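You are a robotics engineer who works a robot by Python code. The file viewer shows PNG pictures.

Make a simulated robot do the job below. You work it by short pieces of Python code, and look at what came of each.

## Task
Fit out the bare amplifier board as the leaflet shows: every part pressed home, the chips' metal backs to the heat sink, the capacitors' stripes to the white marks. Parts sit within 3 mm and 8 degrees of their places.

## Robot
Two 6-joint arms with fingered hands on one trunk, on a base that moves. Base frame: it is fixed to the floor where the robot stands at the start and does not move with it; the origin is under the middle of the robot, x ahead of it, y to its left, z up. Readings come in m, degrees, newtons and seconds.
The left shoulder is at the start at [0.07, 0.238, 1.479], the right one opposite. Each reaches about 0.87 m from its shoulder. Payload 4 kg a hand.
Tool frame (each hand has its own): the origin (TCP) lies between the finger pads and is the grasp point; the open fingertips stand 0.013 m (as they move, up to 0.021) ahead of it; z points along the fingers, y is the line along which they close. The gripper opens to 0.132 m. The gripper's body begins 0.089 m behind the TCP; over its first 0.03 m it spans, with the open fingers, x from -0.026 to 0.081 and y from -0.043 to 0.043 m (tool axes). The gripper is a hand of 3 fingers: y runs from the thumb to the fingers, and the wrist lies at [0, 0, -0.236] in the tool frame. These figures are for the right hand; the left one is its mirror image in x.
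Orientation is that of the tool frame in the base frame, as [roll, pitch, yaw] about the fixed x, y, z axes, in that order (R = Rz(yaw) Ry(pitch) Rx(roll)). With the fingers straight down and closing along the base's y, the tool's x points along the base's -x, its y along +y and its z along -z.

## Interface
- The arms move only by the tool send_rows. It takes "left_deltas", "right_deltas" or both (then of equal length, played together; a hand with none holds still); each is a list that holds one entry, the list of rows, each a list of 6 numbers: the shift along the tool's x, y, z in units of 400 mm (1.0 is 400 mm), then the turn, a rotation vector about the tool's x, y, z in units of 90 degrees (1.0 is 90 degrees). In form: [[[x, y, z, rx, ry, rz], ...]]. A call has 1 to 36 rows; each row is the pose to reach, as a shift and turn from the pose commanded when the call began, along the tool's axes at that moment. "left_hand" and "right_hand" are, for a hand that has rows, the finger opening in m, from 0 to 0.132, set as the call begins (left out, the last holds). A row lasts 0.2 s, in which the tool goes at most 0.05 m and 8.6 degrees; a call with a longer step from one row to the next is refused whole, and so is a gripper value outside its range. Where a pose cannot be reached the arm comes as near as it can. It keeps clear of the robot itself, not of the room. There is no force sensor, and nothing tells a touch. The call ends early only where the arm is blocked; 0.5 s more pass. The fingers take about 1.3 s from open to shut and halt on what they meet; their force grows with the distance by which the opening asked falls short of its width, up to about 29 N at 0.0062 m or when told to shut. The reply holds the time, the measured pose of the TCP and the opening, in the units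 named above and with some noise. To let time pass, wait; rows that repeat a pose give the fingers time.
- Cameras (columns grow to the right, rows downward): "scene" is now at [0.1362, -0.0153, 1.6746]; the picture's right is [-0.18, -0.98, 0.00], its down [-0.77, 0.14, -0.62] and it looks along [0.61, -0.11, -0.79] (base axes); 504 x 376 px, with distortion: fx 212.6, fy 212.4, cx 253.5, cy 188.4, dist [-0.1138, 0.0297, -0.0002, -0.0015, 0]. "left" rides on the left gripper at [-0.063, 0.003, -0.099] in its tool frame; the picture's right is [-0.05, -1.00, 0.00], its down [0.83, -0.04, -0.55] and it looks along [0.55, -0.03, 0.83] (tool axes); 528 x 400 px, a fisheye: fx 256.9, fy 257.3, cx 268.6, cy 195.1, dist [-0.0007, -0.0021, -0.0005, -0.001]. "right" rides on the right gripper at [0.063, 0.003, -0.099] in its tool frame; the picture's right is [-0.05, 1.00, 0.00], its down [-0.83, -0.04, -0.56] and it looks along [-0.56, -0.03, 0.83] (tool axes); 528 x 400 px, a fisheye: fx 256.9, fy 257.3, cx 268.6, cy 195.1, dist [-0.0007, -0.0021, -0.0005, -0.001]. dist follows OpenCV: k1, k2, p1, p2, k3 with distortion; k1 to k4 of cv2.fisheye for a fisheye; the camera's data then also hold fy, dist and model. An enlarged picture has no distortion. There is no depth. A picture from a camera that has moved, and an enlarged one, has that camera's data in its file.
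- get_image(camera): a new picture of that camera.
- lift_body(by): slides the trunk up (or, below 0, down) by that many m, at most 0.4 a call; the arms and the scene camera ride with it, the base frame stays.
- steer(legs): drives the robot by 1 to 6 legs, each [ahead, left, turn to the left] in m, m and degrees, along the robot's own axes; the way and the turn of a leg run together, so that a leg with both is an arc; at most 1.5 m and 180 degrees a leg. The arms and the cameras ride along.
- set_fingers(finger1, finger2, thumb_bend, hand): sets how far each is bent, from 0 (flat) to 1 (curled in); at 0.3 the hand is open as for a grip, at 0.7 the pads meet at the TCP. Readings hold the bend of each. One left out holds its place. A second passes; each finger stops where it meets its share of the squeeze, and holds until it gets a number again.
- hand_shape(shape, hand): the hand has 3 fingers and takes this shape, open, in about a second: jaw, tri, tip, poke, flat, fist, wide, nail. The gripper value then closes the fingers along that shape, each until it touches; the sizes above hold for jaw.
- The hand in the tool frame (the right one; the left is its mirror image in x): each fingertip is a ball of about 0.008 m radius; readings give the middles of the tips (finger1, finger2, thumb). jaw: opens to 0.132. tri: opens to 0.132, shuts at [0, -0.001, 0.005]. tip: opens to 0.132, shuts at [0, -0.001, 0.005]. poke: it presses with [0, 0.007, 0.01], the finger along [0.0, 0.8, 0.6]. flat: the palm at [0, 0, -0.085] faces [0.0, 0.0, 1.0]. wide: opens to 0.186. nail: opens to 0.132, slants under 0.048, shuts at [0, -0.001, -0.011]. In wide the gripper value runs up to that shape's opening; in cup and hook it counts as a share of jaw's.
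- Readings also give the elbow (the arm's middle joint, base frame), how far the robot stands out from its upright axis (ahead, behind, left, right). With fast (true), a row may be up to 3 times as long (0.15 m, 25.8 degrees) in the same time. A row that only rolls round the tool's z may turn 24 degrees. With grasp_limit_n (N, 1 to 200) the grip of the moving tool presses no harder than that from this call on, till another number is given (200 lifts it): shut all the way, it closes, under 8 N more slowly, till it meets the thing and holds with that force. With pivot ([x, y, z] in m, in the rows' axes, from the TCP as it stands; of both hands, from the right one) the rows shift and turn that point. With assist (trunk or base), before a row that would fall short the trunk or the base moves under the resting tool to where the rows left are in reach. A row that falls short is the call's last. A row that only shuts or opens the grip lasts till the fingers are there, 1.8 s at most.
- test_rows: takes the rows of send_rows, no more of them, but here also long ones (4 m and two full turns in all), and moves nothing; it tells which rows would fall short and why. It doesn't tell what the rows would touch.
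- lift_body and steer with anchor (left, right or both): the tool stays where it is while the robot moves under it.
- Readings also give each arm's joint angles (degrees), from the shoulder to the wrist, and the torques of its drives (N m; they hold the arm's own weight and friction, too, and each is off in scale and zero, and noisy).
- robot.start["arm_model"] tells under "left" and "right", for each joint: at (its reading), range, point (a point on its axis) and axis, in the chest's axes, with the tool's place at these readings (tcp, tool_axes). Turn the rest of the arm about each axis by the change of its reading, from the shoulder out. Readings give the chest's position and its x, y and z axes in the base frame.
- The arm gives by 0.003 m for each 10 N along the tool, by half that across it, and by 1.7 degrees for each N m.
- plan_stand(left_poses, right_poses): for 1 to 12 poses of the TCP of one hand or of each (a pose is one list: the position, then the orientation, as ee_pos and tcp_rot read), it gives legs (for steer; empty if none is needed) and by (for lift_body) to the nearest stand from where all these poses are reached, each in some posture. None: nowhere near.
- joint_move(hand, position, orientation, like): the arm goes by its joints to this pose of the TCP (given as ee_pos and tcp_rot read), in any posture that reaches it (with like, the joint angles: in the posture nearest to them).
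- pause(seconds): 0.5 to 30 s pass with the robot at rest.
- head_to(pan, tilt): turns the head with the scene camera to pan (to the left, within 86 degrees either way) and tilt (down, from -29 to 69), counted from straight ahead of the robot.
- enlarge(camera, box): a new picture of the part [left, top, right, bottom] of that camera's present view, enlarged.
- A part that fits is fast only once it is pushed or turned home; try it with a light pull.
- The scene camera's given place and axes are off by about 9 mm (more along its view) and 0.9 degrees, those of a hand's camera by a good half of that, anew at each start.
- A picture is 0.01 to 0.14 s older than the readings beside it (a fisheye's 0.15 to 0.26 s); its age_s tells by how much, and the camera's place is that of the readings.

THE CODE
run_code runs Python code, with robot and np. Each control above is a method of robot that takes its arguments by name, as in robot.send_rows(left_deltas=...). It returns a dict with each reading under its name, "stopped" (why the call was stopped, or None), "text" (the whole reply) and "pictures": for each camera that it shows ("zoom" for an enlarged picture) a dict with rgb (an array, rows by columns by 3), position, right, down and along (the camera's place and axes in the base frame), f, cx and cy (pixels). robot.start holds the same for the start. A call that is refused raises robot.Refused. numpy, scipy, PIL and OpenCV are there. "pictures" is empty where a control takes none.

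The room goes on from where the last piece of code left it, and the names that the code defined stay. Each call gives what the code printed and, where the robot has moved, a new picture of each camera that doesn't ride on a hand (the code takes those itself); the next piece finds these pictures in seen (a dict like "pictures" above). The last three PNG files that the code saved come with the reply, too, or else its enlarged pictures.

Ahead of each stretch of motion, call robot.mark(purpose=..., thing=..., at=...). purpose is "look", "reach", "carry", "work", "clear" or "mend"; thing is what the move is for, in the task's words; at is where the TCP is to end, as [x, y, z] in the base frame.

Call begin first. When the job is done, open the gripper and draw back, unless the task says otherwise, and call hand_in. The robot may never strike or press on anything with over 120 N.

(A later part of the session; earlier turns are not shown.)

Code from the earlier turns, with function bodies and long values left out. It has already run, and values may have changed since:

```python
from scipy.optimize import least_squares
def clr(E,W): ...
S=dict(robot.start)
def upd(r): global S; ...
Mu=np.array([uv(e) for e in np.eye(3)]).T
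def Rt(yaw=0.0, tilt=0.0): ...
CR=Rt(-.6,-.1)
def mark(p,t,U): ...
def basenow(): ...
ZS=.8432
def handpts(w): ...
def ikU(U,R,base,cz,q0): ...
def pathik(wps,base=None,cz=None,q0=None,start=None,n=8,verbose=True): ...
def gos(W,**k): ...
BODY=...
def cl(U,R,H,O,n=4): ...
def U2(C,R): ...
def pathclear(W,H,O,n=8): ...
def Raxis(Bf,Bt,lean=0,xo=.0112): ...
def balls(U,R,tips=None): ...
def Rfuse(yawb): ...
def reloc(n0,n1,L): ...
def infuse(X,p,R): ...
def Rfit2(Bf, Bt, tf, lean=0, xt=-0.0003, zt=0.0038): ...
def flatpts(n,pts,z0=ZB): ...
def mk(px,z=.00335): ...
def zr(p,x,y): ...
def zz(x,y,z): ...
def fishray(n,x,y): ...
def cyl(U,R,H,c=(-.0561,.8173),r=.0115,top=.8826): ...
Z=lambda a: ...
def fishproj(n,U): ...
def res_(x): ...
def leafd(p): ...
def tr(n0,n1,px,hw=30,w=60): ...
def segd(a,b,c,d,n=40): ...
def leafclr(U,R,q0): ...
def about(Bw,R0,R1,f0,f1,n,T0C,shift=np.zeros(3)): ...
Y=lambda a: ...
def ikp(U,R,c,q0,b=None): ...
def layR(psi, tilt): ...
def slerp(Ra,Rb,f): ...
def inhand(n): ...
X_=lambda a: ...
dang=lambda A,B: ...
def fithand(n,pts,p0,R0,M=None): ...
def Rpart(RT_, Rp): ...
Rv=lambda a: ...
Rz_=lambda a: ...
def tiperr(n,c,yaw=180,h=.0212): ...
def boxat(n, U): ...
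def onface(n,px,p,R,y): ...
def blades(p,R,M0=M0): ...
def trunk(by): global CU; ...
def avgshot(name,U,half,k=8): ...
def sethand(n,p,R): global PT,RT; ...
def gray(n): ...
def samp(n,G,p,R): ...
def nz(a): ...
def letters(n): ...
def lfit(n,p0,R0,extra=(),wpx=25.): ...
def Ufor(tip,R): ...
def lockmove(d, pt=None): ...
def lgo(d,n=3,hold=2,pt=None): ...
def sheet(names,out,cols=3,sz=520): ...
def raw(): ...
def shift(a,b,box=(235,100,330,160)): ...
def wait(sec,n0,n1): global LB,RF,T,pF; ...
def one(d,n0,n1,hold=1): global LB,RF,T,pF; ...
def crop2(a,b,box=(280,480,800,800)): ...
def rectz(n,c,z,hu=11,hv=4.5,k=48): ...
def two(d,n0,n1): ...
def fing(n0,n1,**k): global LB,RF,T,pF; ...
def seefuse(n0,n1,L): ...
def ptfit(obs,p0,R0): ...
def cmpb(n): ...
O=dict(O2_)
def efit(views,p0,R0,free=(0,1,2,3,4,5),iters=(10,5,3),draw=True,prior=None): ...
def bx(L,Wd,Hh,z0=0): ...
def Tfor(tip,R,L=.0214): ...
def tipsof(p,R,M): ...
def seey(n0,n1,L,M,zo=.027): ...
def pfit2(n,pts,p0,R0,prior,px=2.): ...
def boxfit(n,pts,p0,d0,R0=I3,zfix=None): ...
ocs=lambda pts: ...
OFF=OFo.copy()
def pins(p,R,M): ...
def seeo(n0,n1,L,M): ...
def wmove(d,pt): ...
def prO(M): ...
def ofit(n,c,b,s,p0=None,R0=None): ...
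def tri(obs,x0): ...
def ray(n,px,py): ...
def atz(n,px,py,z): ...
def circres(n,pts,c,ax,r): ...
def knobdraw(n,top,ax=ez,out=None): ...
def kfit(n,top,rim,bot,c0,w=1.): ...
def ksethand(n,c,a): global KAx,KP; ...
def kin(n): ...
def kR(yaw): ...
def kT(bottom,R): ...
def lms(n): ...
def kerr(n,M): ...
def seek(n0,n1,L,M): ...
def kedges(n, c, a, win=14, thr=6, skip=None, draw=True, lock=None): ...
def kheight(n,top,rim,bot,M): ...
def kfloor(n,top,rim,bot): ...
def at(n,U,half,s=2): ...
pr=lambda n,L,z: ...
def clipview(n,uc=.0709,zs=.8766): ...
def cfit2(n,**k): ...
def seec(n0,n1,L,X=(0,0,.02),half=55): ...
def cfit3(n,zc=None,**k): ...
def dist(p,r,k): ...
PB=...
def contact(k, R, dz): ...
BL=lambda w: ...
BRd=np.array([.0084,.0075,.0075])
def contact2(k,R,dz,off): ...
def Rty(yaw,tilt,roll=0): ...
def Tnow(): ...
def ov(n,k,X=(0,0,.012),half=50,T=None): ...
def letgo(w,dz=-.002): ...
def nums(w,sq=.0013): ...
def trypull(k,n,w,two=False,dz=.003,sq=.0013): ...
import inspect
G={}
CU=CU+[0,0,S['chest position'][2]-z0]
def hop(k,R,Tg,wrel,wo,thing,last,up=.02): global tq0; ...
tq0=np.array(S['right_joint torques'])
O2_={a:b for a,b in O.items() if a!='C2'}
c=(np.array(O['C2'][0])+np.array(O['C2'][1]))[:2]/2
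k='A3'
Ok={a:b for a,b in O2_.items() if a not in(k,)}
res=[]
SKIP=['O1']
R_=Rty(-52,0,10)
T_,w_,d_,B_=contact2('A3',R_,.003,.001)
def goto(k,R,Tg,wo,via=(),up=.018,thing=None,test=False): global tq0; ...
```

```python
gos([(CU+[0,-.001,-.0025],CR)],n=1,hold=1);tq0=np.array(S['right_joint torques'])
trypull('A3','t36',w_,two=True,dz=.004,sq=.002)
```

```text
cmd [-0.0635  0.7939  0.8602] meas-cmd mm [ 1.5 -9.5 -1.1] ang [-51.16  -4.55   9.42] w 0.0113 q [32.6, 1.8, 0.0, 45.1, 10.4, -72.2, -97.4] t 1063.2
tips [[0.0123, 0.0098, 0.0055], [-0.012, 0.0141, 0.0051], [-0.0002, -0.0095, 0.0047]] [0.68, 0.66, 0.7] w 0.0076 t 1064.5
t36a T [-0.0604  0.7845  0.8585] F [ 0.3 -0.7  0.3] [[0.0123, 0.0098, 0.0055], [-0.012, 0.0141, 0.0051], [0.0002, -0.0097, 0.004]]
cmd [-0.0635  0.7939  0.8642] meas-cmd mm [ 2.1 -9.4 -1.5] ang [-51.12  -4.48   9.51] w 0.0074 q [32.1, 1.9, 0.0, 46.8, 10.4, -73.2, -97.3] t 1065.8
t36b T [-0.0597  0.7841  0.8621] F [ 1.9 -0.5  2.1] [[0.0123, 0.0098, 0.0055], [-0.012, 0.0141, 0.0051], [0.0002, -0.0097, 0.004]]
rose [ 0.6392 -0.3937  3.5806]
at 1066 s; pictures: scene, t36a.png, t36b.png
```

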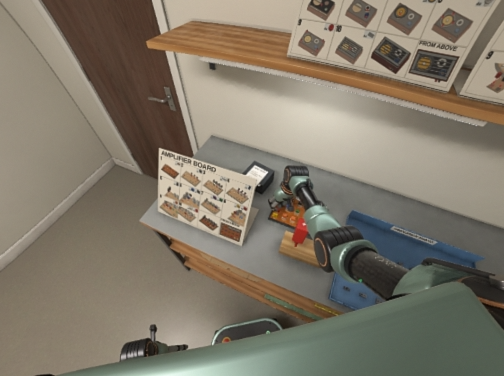

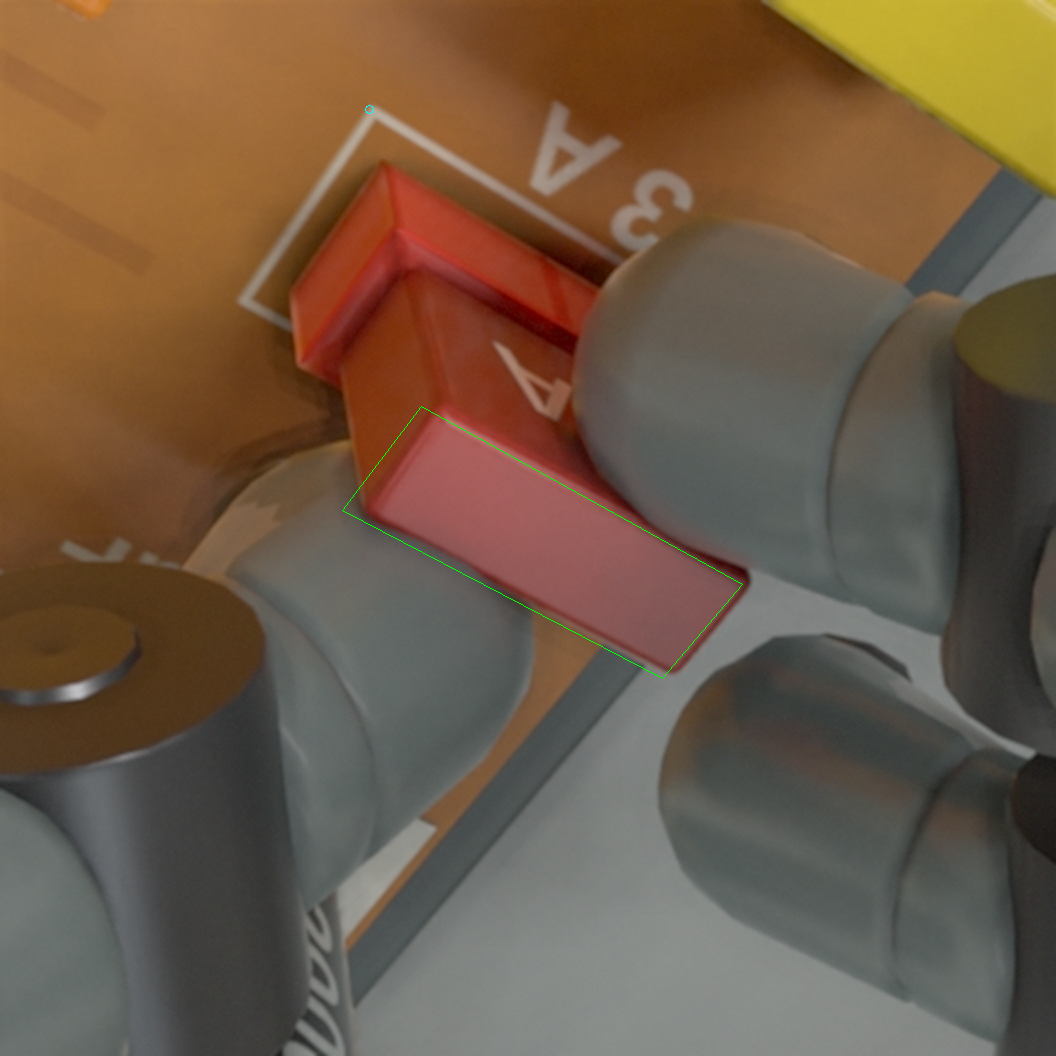

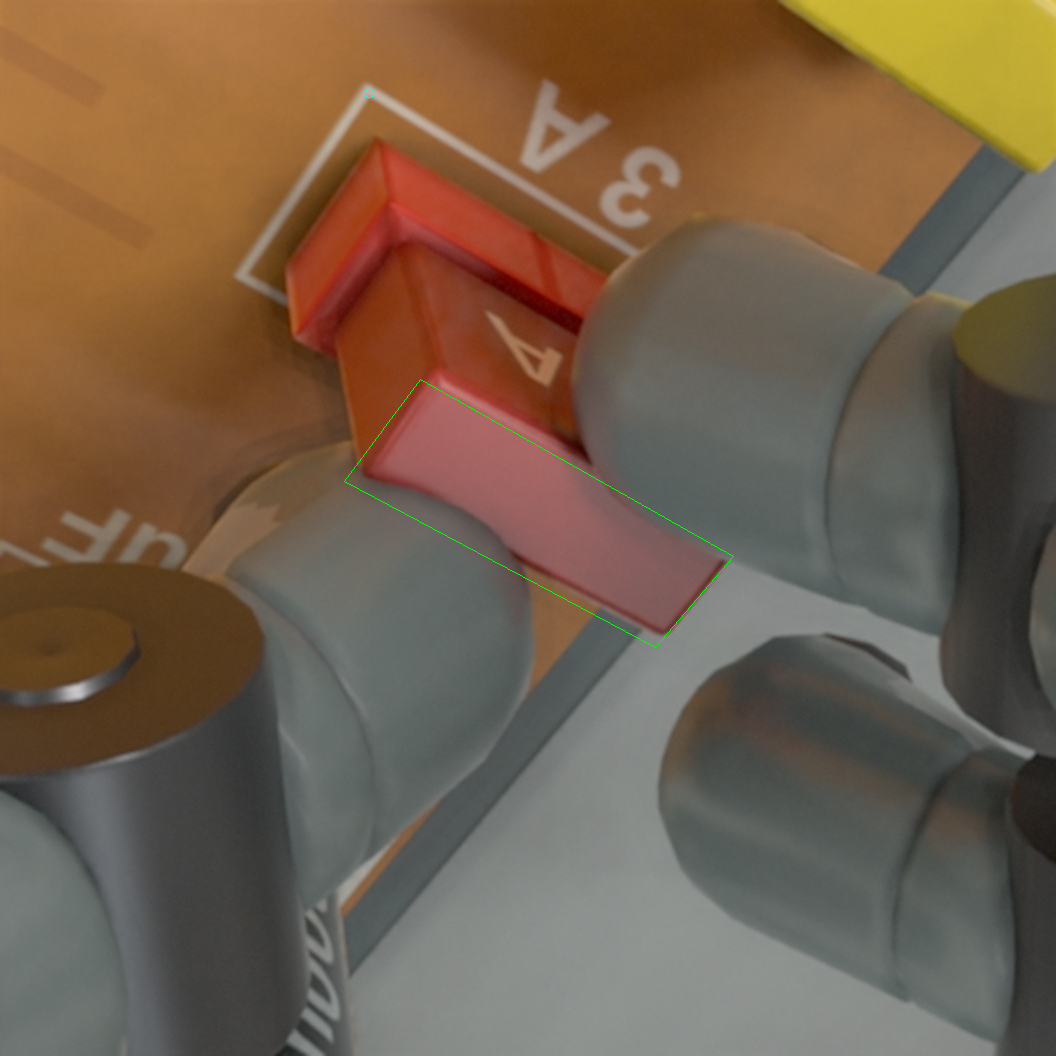

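```python
SKIP=['A3']
R_=Rty(-52,3,8);T_,w_,d_,B_=contact2('A1',R_,.004,.001);G['A1']=(R_,T_,w_);print(T_,w_,d_)
goto('A1',R_,T_,w_+.0075,via=[(CU+[0,0,.018],CR)],up=.016,test=True)
assert float(cl(T_,R_,np.vstack([handpts(w_+.0075),BODY]),{a:b for a,b in O.items() if a!='A1'},1).split(':')[1].split('#')[0])>3
mark('clear','red fuse',Tnow()+[0,0,.018])
gos([(CU+[0,0,.001],CR)],n=1,grip=.012,hold=1)
goto('A1',R_,T_,w_+.0075,via=[(CU+[0,0,.018],CR)],up=.016,thing='yellow fuse');ov('t37','A1')
```

```text
[-0.0598  0.7537  0.8593] 0.004659386804688313 [0.     0.     0.0025]
 at [-0.063  0.794  0.882] q [ 34.   2.   0.  47.  10. -75. -97.] err 0.0 clr 0.068 elbow [0.145 0.537 1.196]
 at [-0.064  0.763  0.893] q [ 25.  -1.   0.  62.   4. -81. -93.] err 0.0 clr 0.059 elbow [0.151 0.495 1.168]
 at [-0.064  0.763  0.877] q [ 26.  -1.   0.  59.   4. -78. -93.] err 0.0 clr 0.048 elbow [0.15  0.498 1.17 ]
 at [-0.064  0.763  0.861] q [ 27.  -1.   0.  54.   4. -74. -93.] err 0.0 clr 0.038 elbow [0.148 0.501 1.173]
 min [ 25.  -1.   0.  43.   4. -81. -97.] max [ 35.   2.   0.  62.  11. -72. -93.] maxstep 6.0 err 0.0 clr 0.038
[(5.6, 'C23:5.6#3'), (5.6, 'C23:5.6#3'), (5.6, 'C23:5.6#3')]
at place A3:3.1#2 O1:5.8#5 sA1:5.8#0
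cmd [-0.0635  0.7939  0.8652] meas-cmd mm [  2.5 -10.1  -0. ] ang [-51.21  -4.49   9.58] w 0.01 q [31.8, 1.8, 0.0, 47.3, 10.3, -73.5, -97.1] t 1066.7
[(6.3, 'A1:6.3#22'), (6.4, 'C23:6.4#3'), (6.4, 'C23:6.4#3')]
at place A3:3.1#2 O1:5.8#5 sA1:5.8#0
cmd [-0.064   0.7641  0.876 ] meas-cmd mm [ 2.3 -9.2  0.2] ang [-51.72  -0.42   9.49] w 0.0121 q [23.4, -1.5, 0.0, 62.9, 3.4, -78.4, -93.3] t 1068.2
d [ 0.0003 -0.0009 -0.0163]
cmd [-0.0638  0.7632  0.8597] meas-cmd mm [ 4.5 -8.8  1.2] ang [-51.65  -0.44   9.43] w 0.0121 q [23.5, -1.3, 0.0, 59.7, 3.6, -75.4, -93.6] t 1069.2
off [0.0023 0.0004 0.001 ]
t37 T [-0.0576  0.754   0.8603] F [0. 0. 0.] [[0.0118, 0.014, 0.0049], [-0.012, 0.0141, 0.0056], [-0.0002, -0.0155, 0.0039]]
at 1069 s; pictures: scene, t37.png
```

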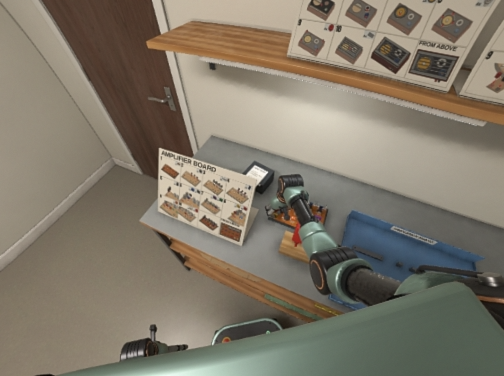

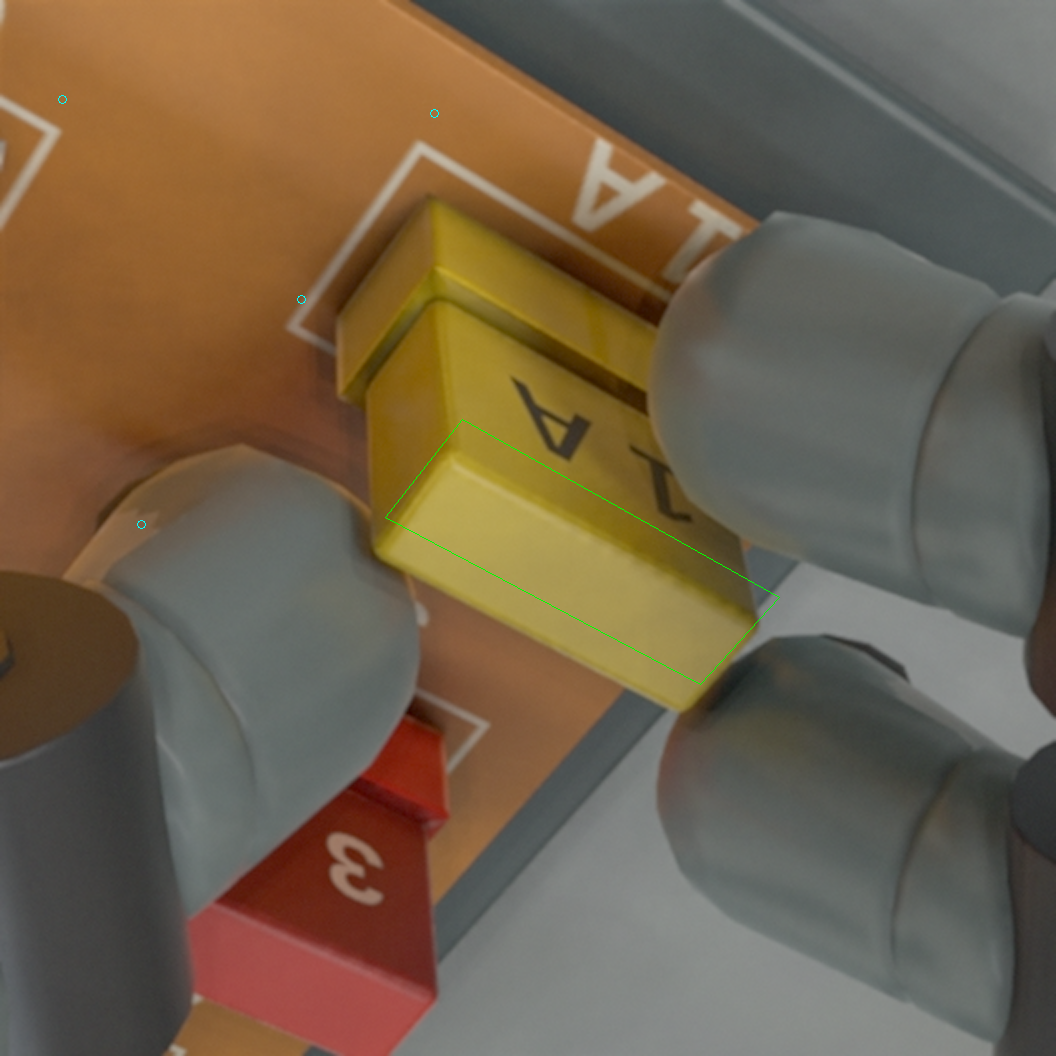

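```python
gos([(CU+[-.0015,.001,0],CR)],n=1,hold=1);tq0=np.array(S['right_joint torques'])
trypull('A1','t38',w_,two=True,dz=.004,sq=.002)
```

```text
cmd [-0.0653  0.7642  0.8597] meas-cmd mm [ 4.  -9.2  0.3] ang [-51.69  -0.42   9.4 ] w 0.0121 q [24.0, -1.4, 0.0, 59.0, 3.5, -75.2, -93.5] t 1069.7
tips [[0.0129, 0.0096, 0.0059], [-0.012, 0.0141, 0.0056], [0.0002, -0.0105, 0.0045]] [0.69, 0.66, 0.69] w 0.0091 t 1071.0
t38a T [-0.0597  0.7542  0.8591] F [1.3 0.9 0.5] [[0.0119, 0.0102, 0.0042], [-0.012, 0.0141, 0.0056], [0.0002, -0.0105, 0.0045]]
cmd [-0.0653  0.7642  0.8637] meas-cmd mm [ 3.7 -9.3 -1.2] ang [-51.68  -0.42   9.41] w 0.0087 q [24.1, -1.5, 0.0, 59.3, 3.4, -75.6, -93.5] t 1072.3
t38b T [-0.0599  0.7545  0.8618] F [-0.8  1.2  0.8] [[0.0119, 0.0102, 0.0042], [-0.012, 0.0141, 0.0056], [0.0002, -0.0105, 0.0045]]
rose [-0.2578  0.2987  2.6874]
at 1072 s; pictures: scene, t38a.png, t38b.png
```

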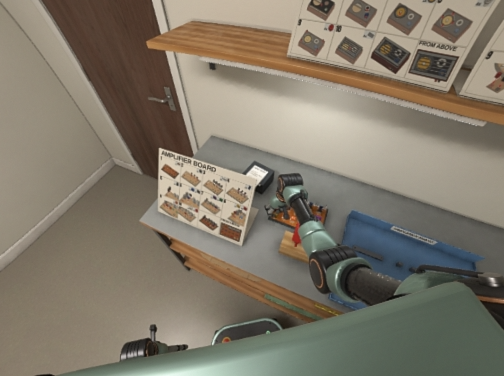

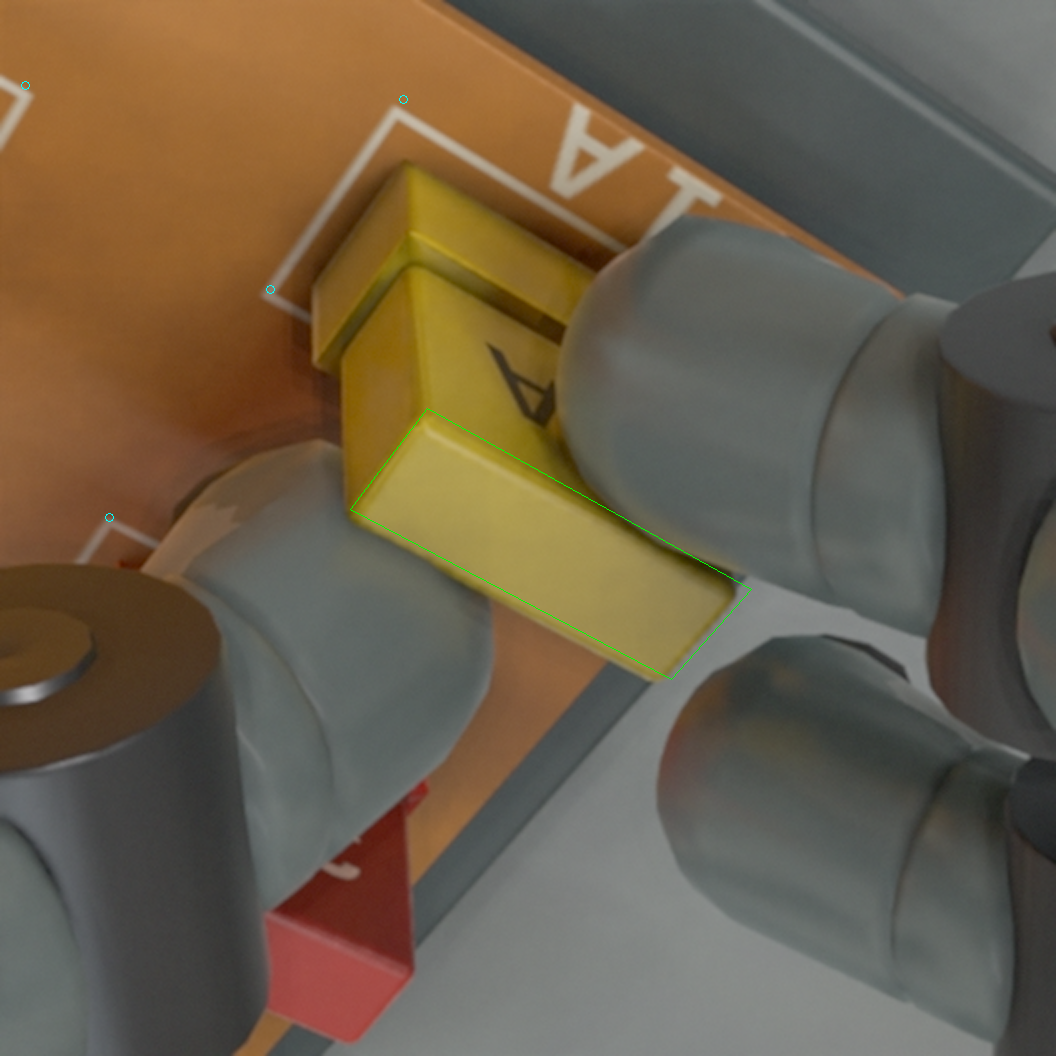

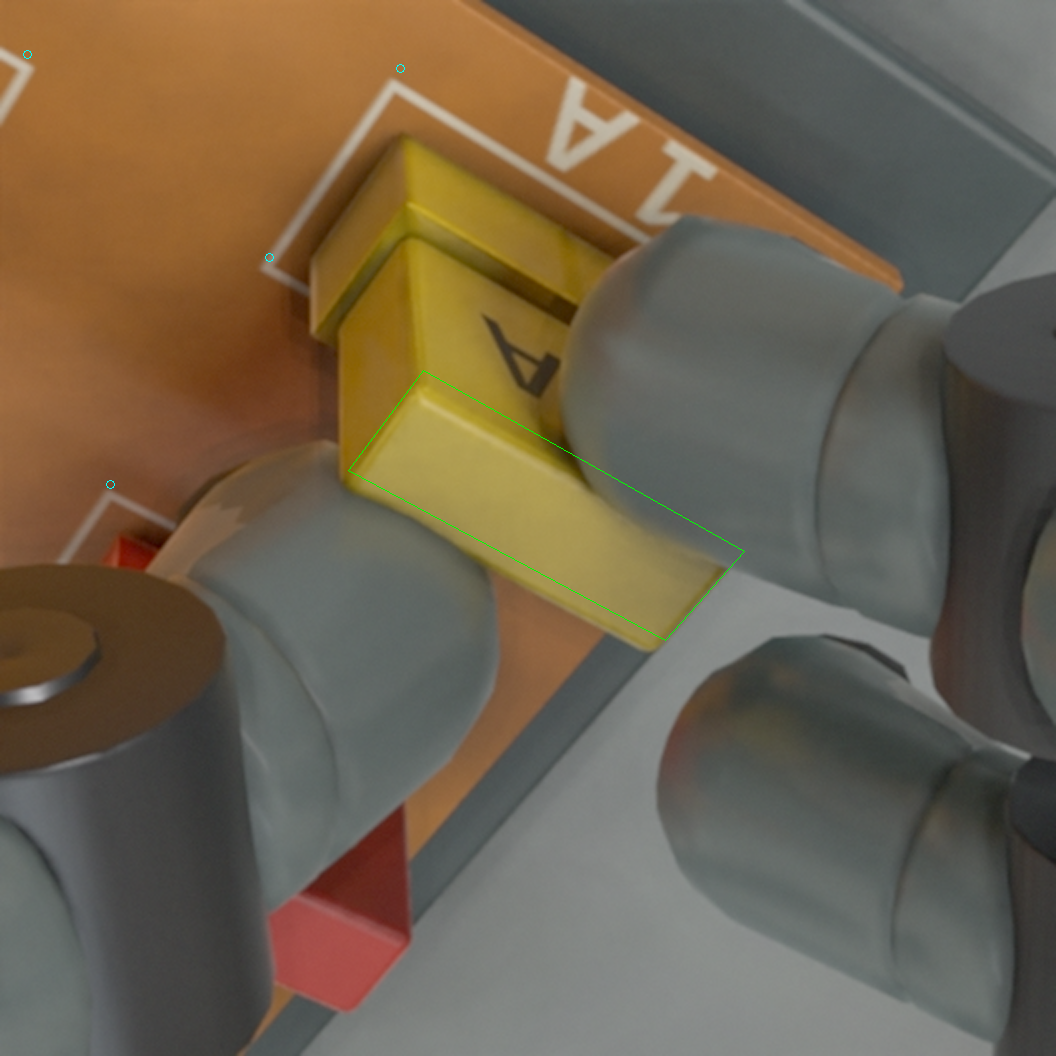

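```python
print([ (k,np.round(O[k],4).tolist()) for k in('C1','sC2','BR')])
c1=(np.array(O['C1'][0])+np.array(O['C1'][1]))[:2]/2;print(c1)
if 'sC1' not in O:
    O['sC1']=(np.array(O['C1'][0]),np.r_[O['C1'][1][:2],ZS]);del O['C1']
    for i,a in enumerate(np.radians([12,28,45,62,78])):
        h=.0102*np.array([np.cos(a),np.sin(a)]);O['C1%d'%i]=(np.r_[c1-h,.8],np.r_[c1+h,.882])
PB['C2']=(tuple(c),.019,.019,.882);PB['C1']=(tuple(c1),.019,.019,.882);PB['BR']=((-.020,.855),.022,.006,.862)
def contactC(cc,R,dz,r=.0095,top=.882):
    A=Mu@R
    def res(x):
        B=x[:3]+BL(x[3])@A.T;d=np.linalg.norm(B[:,:2]-cc,axis=1)-r-BRd;return np.r_[d,B[:,2].max()-(top-dz)]
    s=least_squares(res,[cc[0],cc[1],top,.013],x_scale=.001);return s.x[:3],s.x[3]
q=np.array(S['right_joint angles'],float);b=basenow();cz_=S['chest position'][2]
for k,cc in(('C2',c),('C1',c1)):
  for a in[(-70,5,0),(-70,10,5),(-80,10,5),(-90,10,5),(-80,15,5),(-60,10,5)]:
    R_=Rty(*a);T_,w_=contactC(cc,R_,.006);q_,e,E,W=ikU(T_,R_,b,cz_,q)
    print(k,a,T_.round(4),round(w_,4),q_.round(0),round(e,1),round(clr(E,W),3),cl(T_,R_,np.vstack([handpts(w_+.010),BODY]),{x:y for x,y in O.items() if not x.startswith(k)},3))
for a in[(0,5),(0,10),(0,15),(0,20)]:
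    R_=Rt(*a);T_,w_=contact('BR',R_,.004);q_,e,E,W=ikU(T_,R_,b,cz_,q)
    print('BR',a,T_.round(4),round(w_,4),q_.round(0),round(e,1),round(clr(E,W),3),cl(T_,R_,np.vstack([handpts(w_+.008),BODY]),{x:y for x,y in O.items() if x!='BR'},3))
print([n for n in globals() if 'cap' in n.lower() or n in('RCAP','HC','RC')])
```

```text
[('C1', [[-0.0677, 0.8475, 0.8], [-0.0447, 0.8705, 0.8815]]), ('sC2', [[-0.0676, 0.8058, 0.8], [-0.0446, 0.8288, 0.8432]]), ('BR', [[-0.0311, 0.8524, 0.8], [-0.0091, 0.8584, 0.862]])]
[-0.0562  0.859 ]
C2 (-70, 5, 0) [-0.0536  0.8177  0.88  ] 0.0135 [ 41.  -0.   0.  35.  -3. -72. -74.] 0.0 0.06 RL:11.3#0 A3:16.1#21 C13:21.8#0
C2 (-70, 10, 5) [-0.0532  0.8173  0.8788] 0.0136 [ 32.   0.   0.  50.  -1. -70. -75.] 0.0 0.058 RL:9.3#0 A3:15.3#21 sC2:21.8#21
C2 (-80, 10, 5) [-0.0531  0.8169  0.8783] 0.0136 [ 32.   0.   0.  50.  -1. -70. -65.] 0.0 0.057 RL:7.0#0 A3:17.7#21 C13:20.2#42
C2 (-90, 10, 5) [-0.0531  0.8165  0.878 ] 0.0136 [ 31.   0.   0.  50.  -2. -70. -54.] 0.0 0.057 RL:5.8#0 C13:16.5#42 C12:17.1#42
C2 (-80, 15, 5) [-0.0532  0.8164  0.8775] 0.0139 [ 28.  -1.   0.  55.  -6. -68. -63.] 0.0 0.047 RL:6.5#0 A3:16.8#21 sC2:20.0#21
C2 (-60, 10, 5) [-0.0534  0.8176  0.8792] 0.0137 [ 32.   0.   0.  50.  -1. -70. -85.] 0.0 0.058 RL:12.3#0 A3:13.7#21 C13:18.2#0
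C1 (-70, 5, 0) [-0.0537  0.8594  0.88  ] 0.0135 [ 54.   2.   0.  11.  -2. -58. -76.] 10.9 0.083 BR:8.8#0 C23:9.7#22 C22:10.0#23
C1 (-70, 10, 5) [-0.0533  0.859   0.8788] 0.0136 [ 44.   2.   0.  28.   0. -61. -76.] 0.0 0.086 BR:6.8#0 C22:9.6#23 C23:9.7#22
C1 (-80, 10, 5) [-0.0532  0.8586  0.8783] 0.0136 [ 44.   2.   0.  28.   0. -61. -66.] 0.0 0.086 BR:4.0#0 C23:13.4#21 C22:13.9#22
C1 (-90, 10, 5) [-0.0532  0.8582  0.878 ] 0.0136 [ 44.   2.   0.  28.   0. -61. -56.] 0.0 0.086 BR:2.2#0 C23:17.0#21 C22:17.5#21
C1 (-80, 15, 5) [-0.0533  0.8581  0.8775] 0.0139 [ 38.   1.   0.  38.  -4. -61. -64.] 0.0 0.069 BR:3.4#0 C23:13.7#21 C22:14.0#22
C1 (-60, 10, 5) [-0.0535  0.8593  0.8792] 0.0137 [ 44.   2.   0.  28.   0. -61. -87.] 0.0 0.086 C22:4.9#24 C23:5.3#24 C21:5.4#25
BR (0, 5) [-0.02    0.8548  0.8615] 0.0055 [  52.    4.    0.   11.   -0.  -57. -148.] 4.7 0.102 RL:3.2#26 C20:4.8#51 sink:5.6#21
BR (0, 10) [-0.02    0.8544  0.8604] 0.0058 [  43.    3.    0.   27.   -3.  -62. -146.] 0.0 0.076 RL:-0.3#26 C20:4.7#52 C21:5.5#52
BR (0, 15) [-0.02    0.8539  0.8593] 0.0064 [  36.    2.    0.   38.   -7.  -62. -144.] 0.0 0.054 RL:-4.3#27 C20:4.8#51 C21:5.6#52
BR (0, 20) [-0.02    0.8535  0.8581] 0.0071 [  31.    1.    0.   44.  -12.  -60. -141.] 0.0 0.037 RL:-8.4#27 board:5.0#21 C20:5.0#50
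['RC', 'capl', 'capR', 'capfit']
at 1072 s; pictures: none, as the robot has not moved
```

```python
SKIP=['A1']
R_=Rty(-70,10,2);T_,w_=contactC(c,R_,.007);G['C2']=(R_,T_,w_)
def goto(k,R,Tg,wo,via=(),up=.018,thing=None,test=False,over=.012):
    global tq0
    off=Tnow()-CU;Hh=np.vstack([handpts(wo),BODY]);Ok={a:b for a,b in O.items() if a not in SKIP}
    W=list(via)+[(Tg-off+[0,0,up+over],R),(Tg-off+[0,0,up],R)];pathik(W+[(Tg-off,R)],n=3,verbose=test)
    sv=OFF.copy();OFF[:]=off;pc=pathclear([(np.array(a)+off,b) for a,b in W],Hh,Ok);print(pc);OFF[:]=sv
    print('at place',cl(Tg,R,Hh,{a:b for a,b in O.items() if not a.startswith(k)},3))
    if test: return pc[0][0]
    assert pc[0][0]>1.5
    mark('reach',thing or k,Tg);gos(W,grip=wo,step=.022,blend=.008,hold=1)
    d=Tg-Tnow();print('d',d);assert np.abs(d[:2]).max()<.008
    gos([(CU+d*[1,1,.25],R),(CU+d,R)],n=3,blend=.002,hold=2);tq0=np.array(S['right_joint torques']);print('off',Tnow()-Tg)
via=[(CU+[0,0,.034],CR)]
print(goto('C2',R_,T_,.022,via=via,up=.02,over=.008,test=True))
```

```text
at [-0.065  0.764  0.898] q [ 26.  -1.   0.  63.   4. -82. -93.] err 0.0 clr 0.062 elbow [0.15  0.496 1.169]
 at [-0.059  0.827  0.909] q [ 35.  -1.   0.  50.  -5. -76. -74.] err 0.0 clr 0.067 elbow [0.129 0.531 1.199]
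 at [-0.059  0.827  0.901] q [ 35.  -1.   0.  48.  -5. -74. -74.] err 0.0 clr 0.064 elbow [0.128 0.533 1.2  ]
 at [-0.059  0.827  0.881] q [ 37.  -1.   0.  41.  -5. -69. -73.] err 0.0 clr 0.057 elbow [0.125 0.539 1.206]
 min [ 26.  -1.   0.  41.  -5. -82. -93.] max [ 37.  -1.   0.  63.   4. -69. -73.] maxstep 7.0 err 0.0 clr 0.048
[(1.6, 'A3:1.6#0'), (3.4, 'A3:3.4#0'), (6.2, 'C23:6.2#21')]
at place RL:10.3#0 A3:15.0#21 sC2:21.0#21
1.6
at 1072 s; pictures: none, as the robot has not moved
```

```python
mark('clear','yellow fuse',Tnow()+[0,0,.016])
gos([(CU+[0,0,.001],CR),(CU+[0,0,.016],CR)],n=1,grip=.012,hold=0)
goto('C2',R_,T_,.022,via=[(CU+[0,0,.018],CR)],up=.02,over=.008,thing='second big capacitor');ov('t39','C2',half=70)
```

```text
cmd [-0.0653  0.7642  0.8797] meas-cmd mm [ 2.7 -9.2 -0.5] ang [-51.66  -0.45   9.45] w 0.0109 q [23.4, -1.6, 0.0, 63.3, 3.4, -78.9, -93.2] t 1073.1
[(6.2, 'C23:6.2#21'), (6.9, 'C23:6.9#21'), (7.6, 'C23:7.6#21')]
at place RL:10.3#0 A3:15.0#21 sC2:21.0#21
cmd [-0.0578  0.8267  0.8999] meas-cmd mm [  1.7 -10.2  -0.2] ang [-69.45   7.71   8.17] w 0.0216 q [31.9, -1.1, 0.0, 53.8, -5.3, -75.9, -74.0] t 1075.3
d [ 0.001   0.001  -0.0203]
cmd [-0.0569  0.8278  0.8796] meas-cmd mm [  0.6 -10.9  -0.7] ang [-69.46   7.58   8.2 ] w 0.0217 q [32.8, -0.9, 0.0, 48.4, -5.2, -71.6, -73.7] t 1076.7
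off [-0.0012 -0.0006 -0.0005]
t39 T [-0.0546  0.8166  0.8782] F [0. 0. 0.] [[0.0121, 0.0191, 0.0061], [-0.0115, 0.0194, 0.0047], [-0.0003, -0.0203, 0.0048]]
at 1077 s; pictures: scene, t39.png
```

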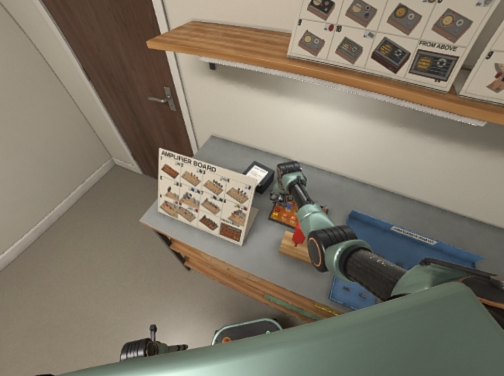

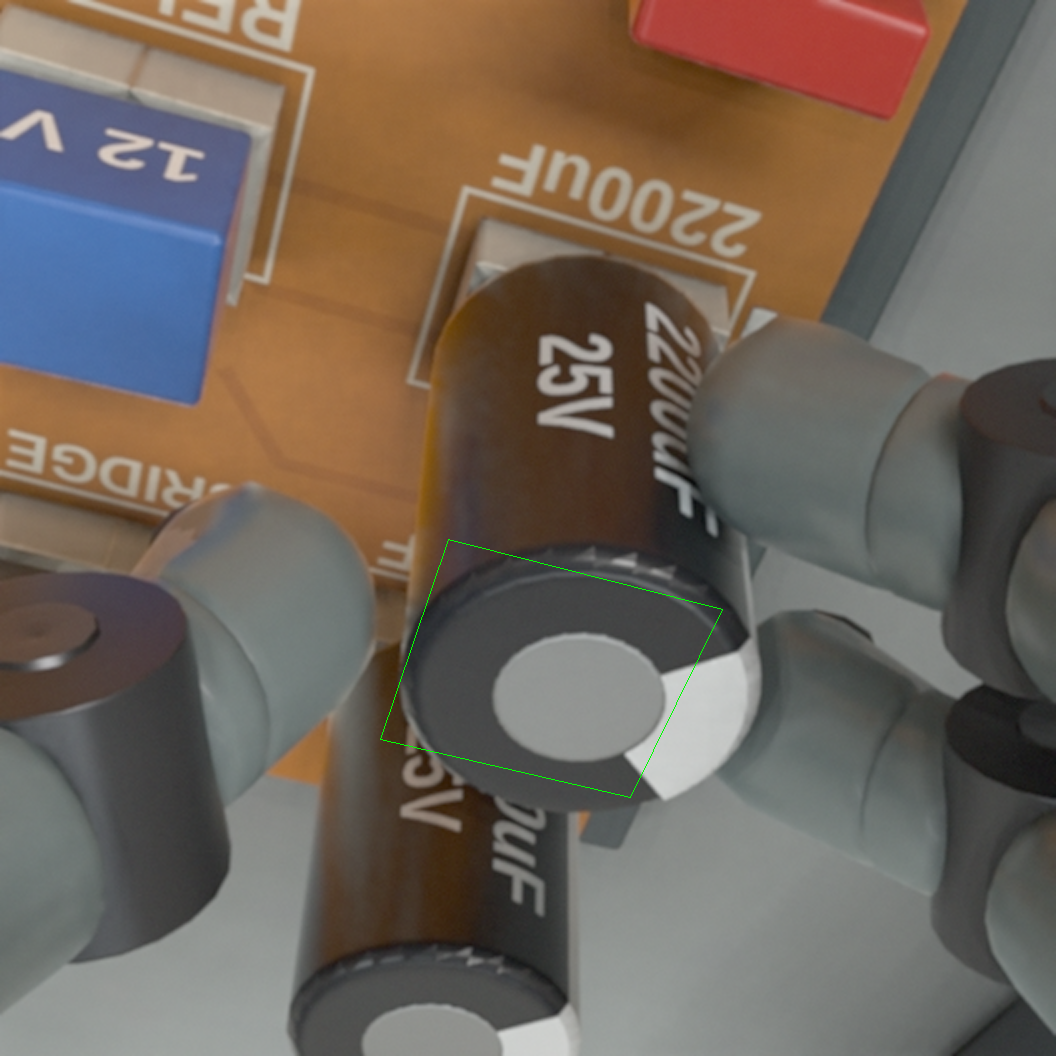

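```python
PB['C2']=(tuple(c),.023,.023,.8815);PB['C1']=(tuple(c1),.023,.023,.8815)
for nm,cc in(('C1',c1),('C2',c)):
    for i,a in enumerate(np.radians([12,28,45,62,78])):
        h=.0115*np.array([np.cos(a),np.sin(a)]);O[nm+'%d'%i]=(np.r_[cc-h,.8],np.r_[cc+h,.8815])
trypull('C2','t40',.018,dz=.004,sq=.002)
```

```text
tips [[0.0124, 0.017, 0.0054], [-0.0116, 0.0182, 0.0063], [-0.0006, -0.0172, 0.0048]] [0.64, 0.63, 0.66] w 0.0205 t 1077.9
t40a T [-0.0546  0.8164  0.8783] F [ 0.4  0.4 -0.3] [[0.0124, 0.017, 0.0054], [-0.0116, 0.0182, 0.0063], [-0.0006, -0.0172, 0.0048]]
cmd [-0.0569  0.8278  0.8836] meas-cmd mm [  2.4 -11.2  -1.4] ang [-69.49   7.57   8.12] w 0.0199 q [32.6, -0.8, 0.0, 49.4, -5.0, -72.3, -73.9] t 1079.3
t40b T [-0.0528  0.8162  0.8815] F [0.4 1.1 1.6] [[0.0124, 0.017, 0.0054], [-0.0125, 0.0185, 0.0062], [-0.0002, -0.0158, 0.0039]]
rose [ 1.8245 -0.1868  3.2172]
at 1079 s; pictures: scene, t40a.png, t40b.png
```

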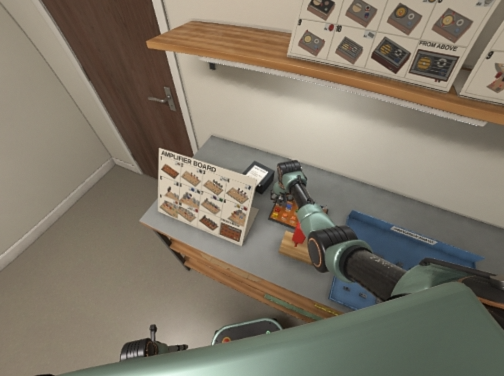

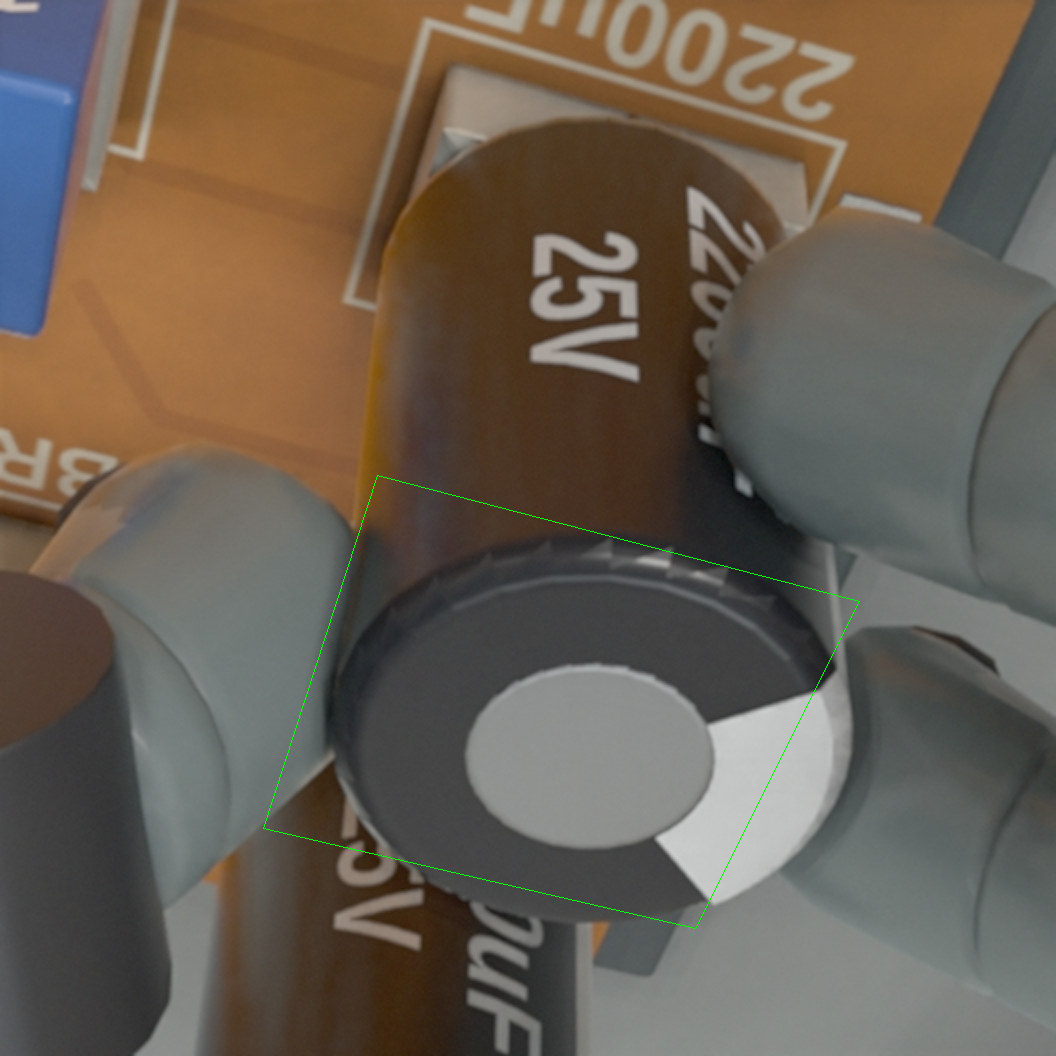

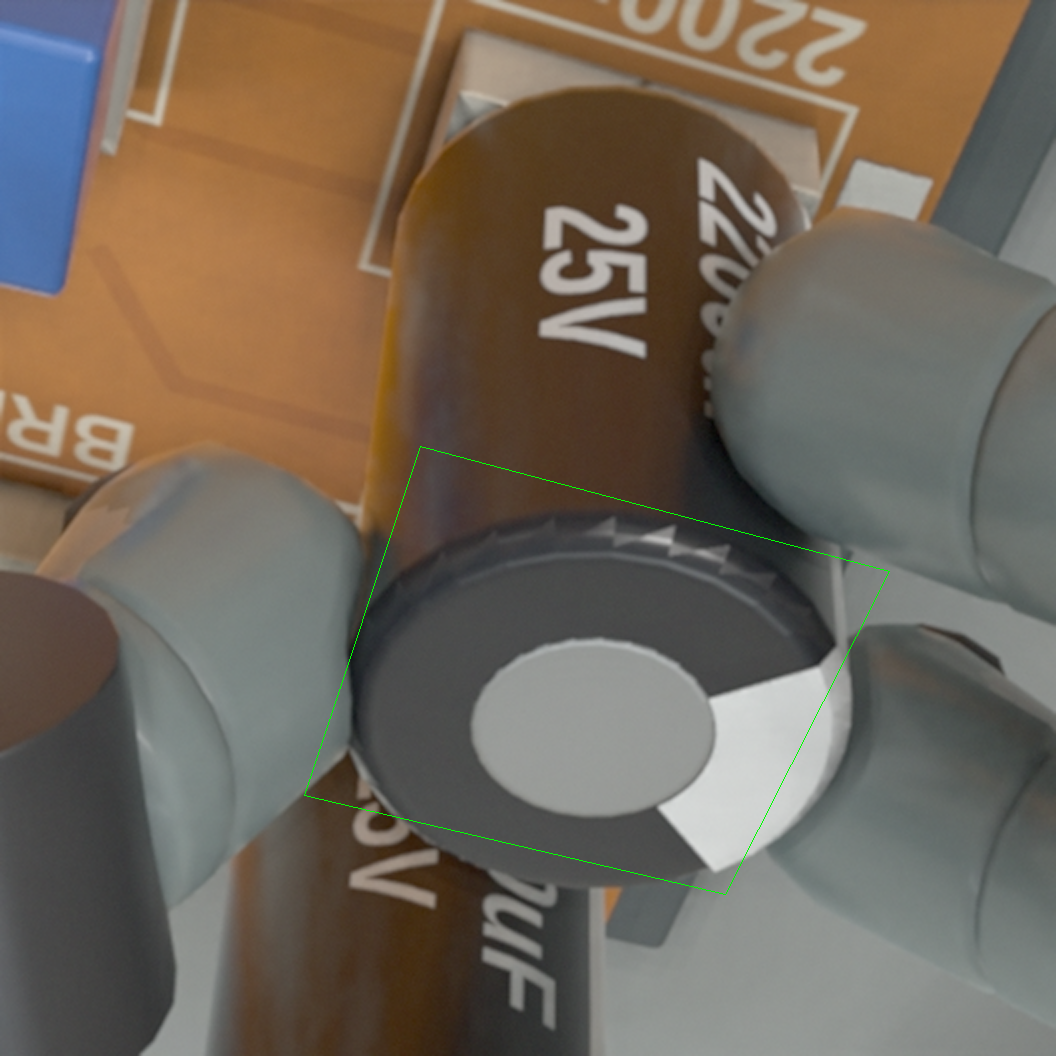

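```python
SKIP=['C2%d'%i for i in range(5)]
R_=Rty(-74,12,0);T_,w_=contactC(c1,R_,.007,r=.0115,top=.8815);G['C1']=(R_,T_,w_);print(T_,w_)
pc=goto('C1',R_,T_,.027,via=[(CU+[0,0,.02],CR)],up=.02,over=.005,test=True)
```

```text
[-0.054   0.8583  0.8779] 0.01843387718658798
 at [-0.057  0.828  0.904] q [ 35.  -0.   0.  49.  -5. -75. -74.] err 0.0 clr 0.067 elbow [0.13  0.533 1.199]
 at [-0.058  0.87   0.905] q [ 47.   1.   0.  27.  -7. -65. -69.] err 0.0 clr 0.076 elbow [0.108 0.576 1.25 ]
 at [-0.058  0.87   0.9  ] q [ 49.   1.   0.  23.  -7. -62. -69.] err 0.0 clr 0.074 elbow [0.105 0.58  1.257]
 at [-0.058  0.87   0.88 ] q [ 53.   1.   0.  11.  -8. -53. -68.] err 4.8 clr 0.068 elbow [0.097 0.591 1.277]
 min [ 35.  -0.   0.  11.  -8. -75. -74.] max [ 54.   1.   0.  49.  -5. -53. -68.] maxstep 10.0 err 4.8 clr 0.062
[(6.1, 'C12:6.1#21'), (6.5, 'C12:6.5#21'), (6.9, 'C12:6.9#21')]
at place BR:6.5#0 C23:10.3#21 C22:10.5#22
at 1079 s; pictures: none, as the robot has not moved
```

```python
mark('clear','second big capacitor',Tnow()+[0,0,.02])
gos([(CU+[0,0,.001],CR)],n=1,grip=.027,hold=0)
off=Tnow()-CU
mark('reach','first big capacitor',T_)
gos([(CU+[0,0,.03],CR),(T_-off+[0,0,.057],R_)],step=.022,blend=.012,hold=0)
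z0=S['chest position'][2];upd(robot.lift_body(by=-.035));CU=CU+[0,0,S['chest position'][2]-z0];print(S['chest position'],S['stopped'])
d=T_-Tnow();print(d);assert np.abs(d[:2]).max()<.008
pathik([(CU+d,R_)],n=3)
gos([(CU+d*[1,1,.2],R_),(CU+d,R_)],n=3,blend=.002,hold=2);tq0=np.array(S['right_joint torques']);print('off',Tnow()-T_)
ov('t41','C1',half=70)
```

```text
cmd [-0.0569  0.8278  0.8846] meas-cmd mm [  2.2 -10.9   0.1] ang [-69.46   7.65   8.22] w 0.0199 q [32.6, -0.9, 0.0, 49.8, -5.1, -72.6, -73.9] t 1080.0
cmd [-0.0578  0.8696  0.9354] meas-cmd mm [ 1.7 -8.6  0.2] ang [-73.16  10.45   8.3 ] w 0.027 q [39.2, 0.5, 0.0, 47.9, -6.5, -76.5, -70.9] t 1081.7
[0.1915, -0.0484, 1.4091] None
[-0.0009 -0.0014 -0.0215]
 at [-0.059  0.868  0.879] q [ 45.   1.   0.  32.  -7. -68. -70.] err 0.0 clr 0.067 elbow [0.111 0.569 1.206]
 min [ 44.   1.   0.  32.  -7. -72. -70.] max [ 45.   1.   0.  38.  -7. -68. -70.] maxstep 3.0 err 0.0 clr 0.067
cmd [-0.0587  0.8683  0.8791] meas-cmd mm [ 1.1 -8.3 -0.2] ang [-73.15  10.5    8.4 ] w 0.027 q [40.7, 0.3, 0.0, 40.9, -6.9, -71.1, -70.1] t 1083.8
off [-0.002   0.0013  0.0004]
t41 T [-0.0559  0.8596  0.8783] F [0. 0. 0.] [[0.0124, 0.0228, 0.005], [-0.012, 0.022, 0.004], [0.0007, -0.0222, 0.0034]]
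at 1084 s; pictures: scene, t41.png
```

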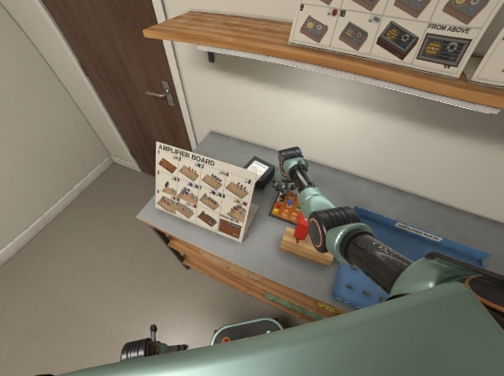

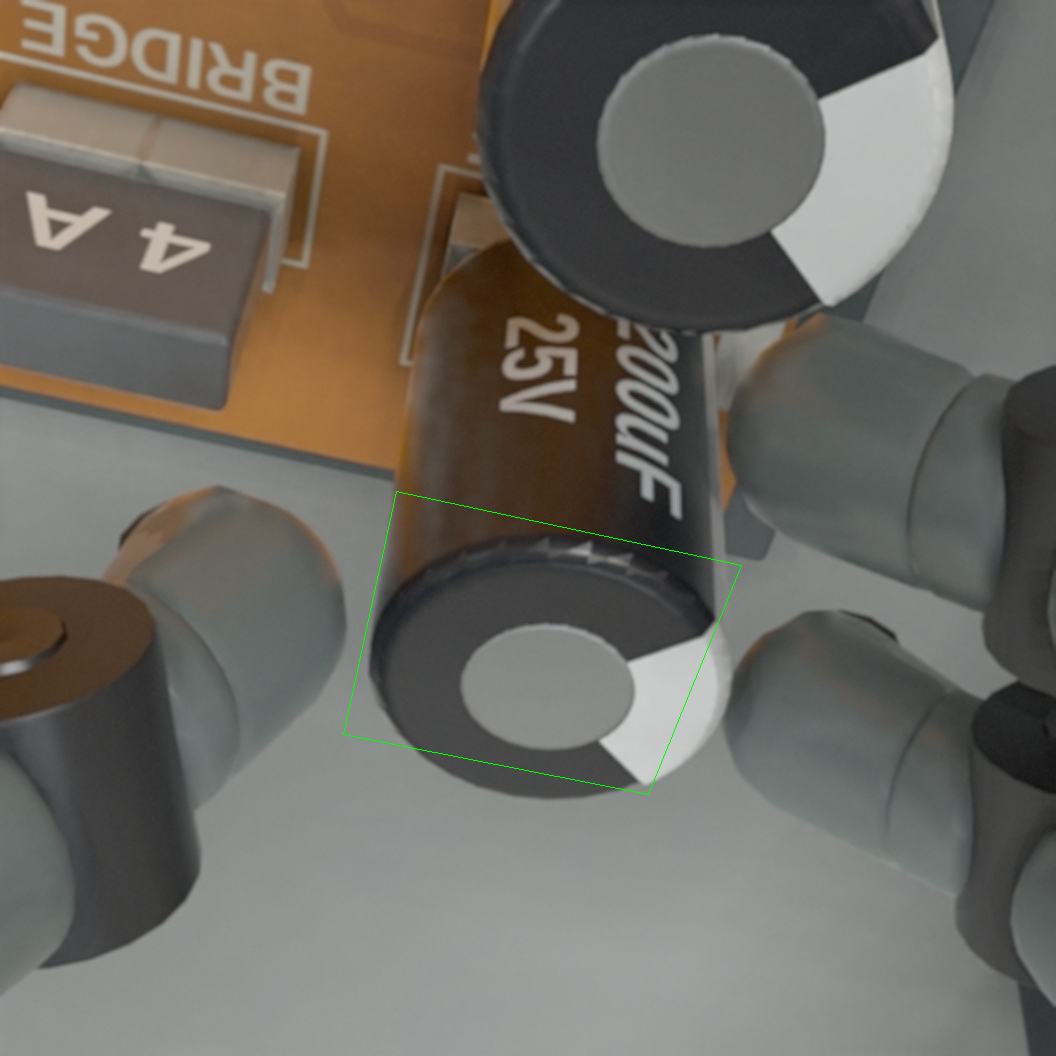

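```python
trypull('C1','t42',.0185,dz=.0045,sq=.002)
```

```text
tips [[0.0119, 0.0178, 0.0061], [-0.012, 0.0174, 0.0058], [0.0005, -0.018, 0.0047]] [0.64, 0.64, 0.65] w 0.0231 t 1085.1
t42a T [-0.0558  0.8595  0.8784] F [-0.7 -0.1 -0.3] [[0.0122, 0.0165, 0.0055], [-0.012, 0.0174, 0.0058], [0.0005, -0.018, 0.0047]]
cmd [-0.0587  0.8683  0.8836] meas-cmd mm [  1.9 -10.    0.2] ang [-73.13  10.41   8.33] w 0.0213 q [39.9, 0.3, 0.0, 43.2, -6.8, -72.6, -70.4] t 1086.4
t42b T [-0.0551  0.8579  0.8831] F [-0.3  1.7  0.9] [[0.0122, 0.0165, 0.0055], [-0.012, 0.0174, 0.0058], [0.0005, -0.018, 0.0047]]
rose [ 0.674  -1.5697  4.7367]
at 1086 s; pictures: scene, t42a.png, t42b.png
```

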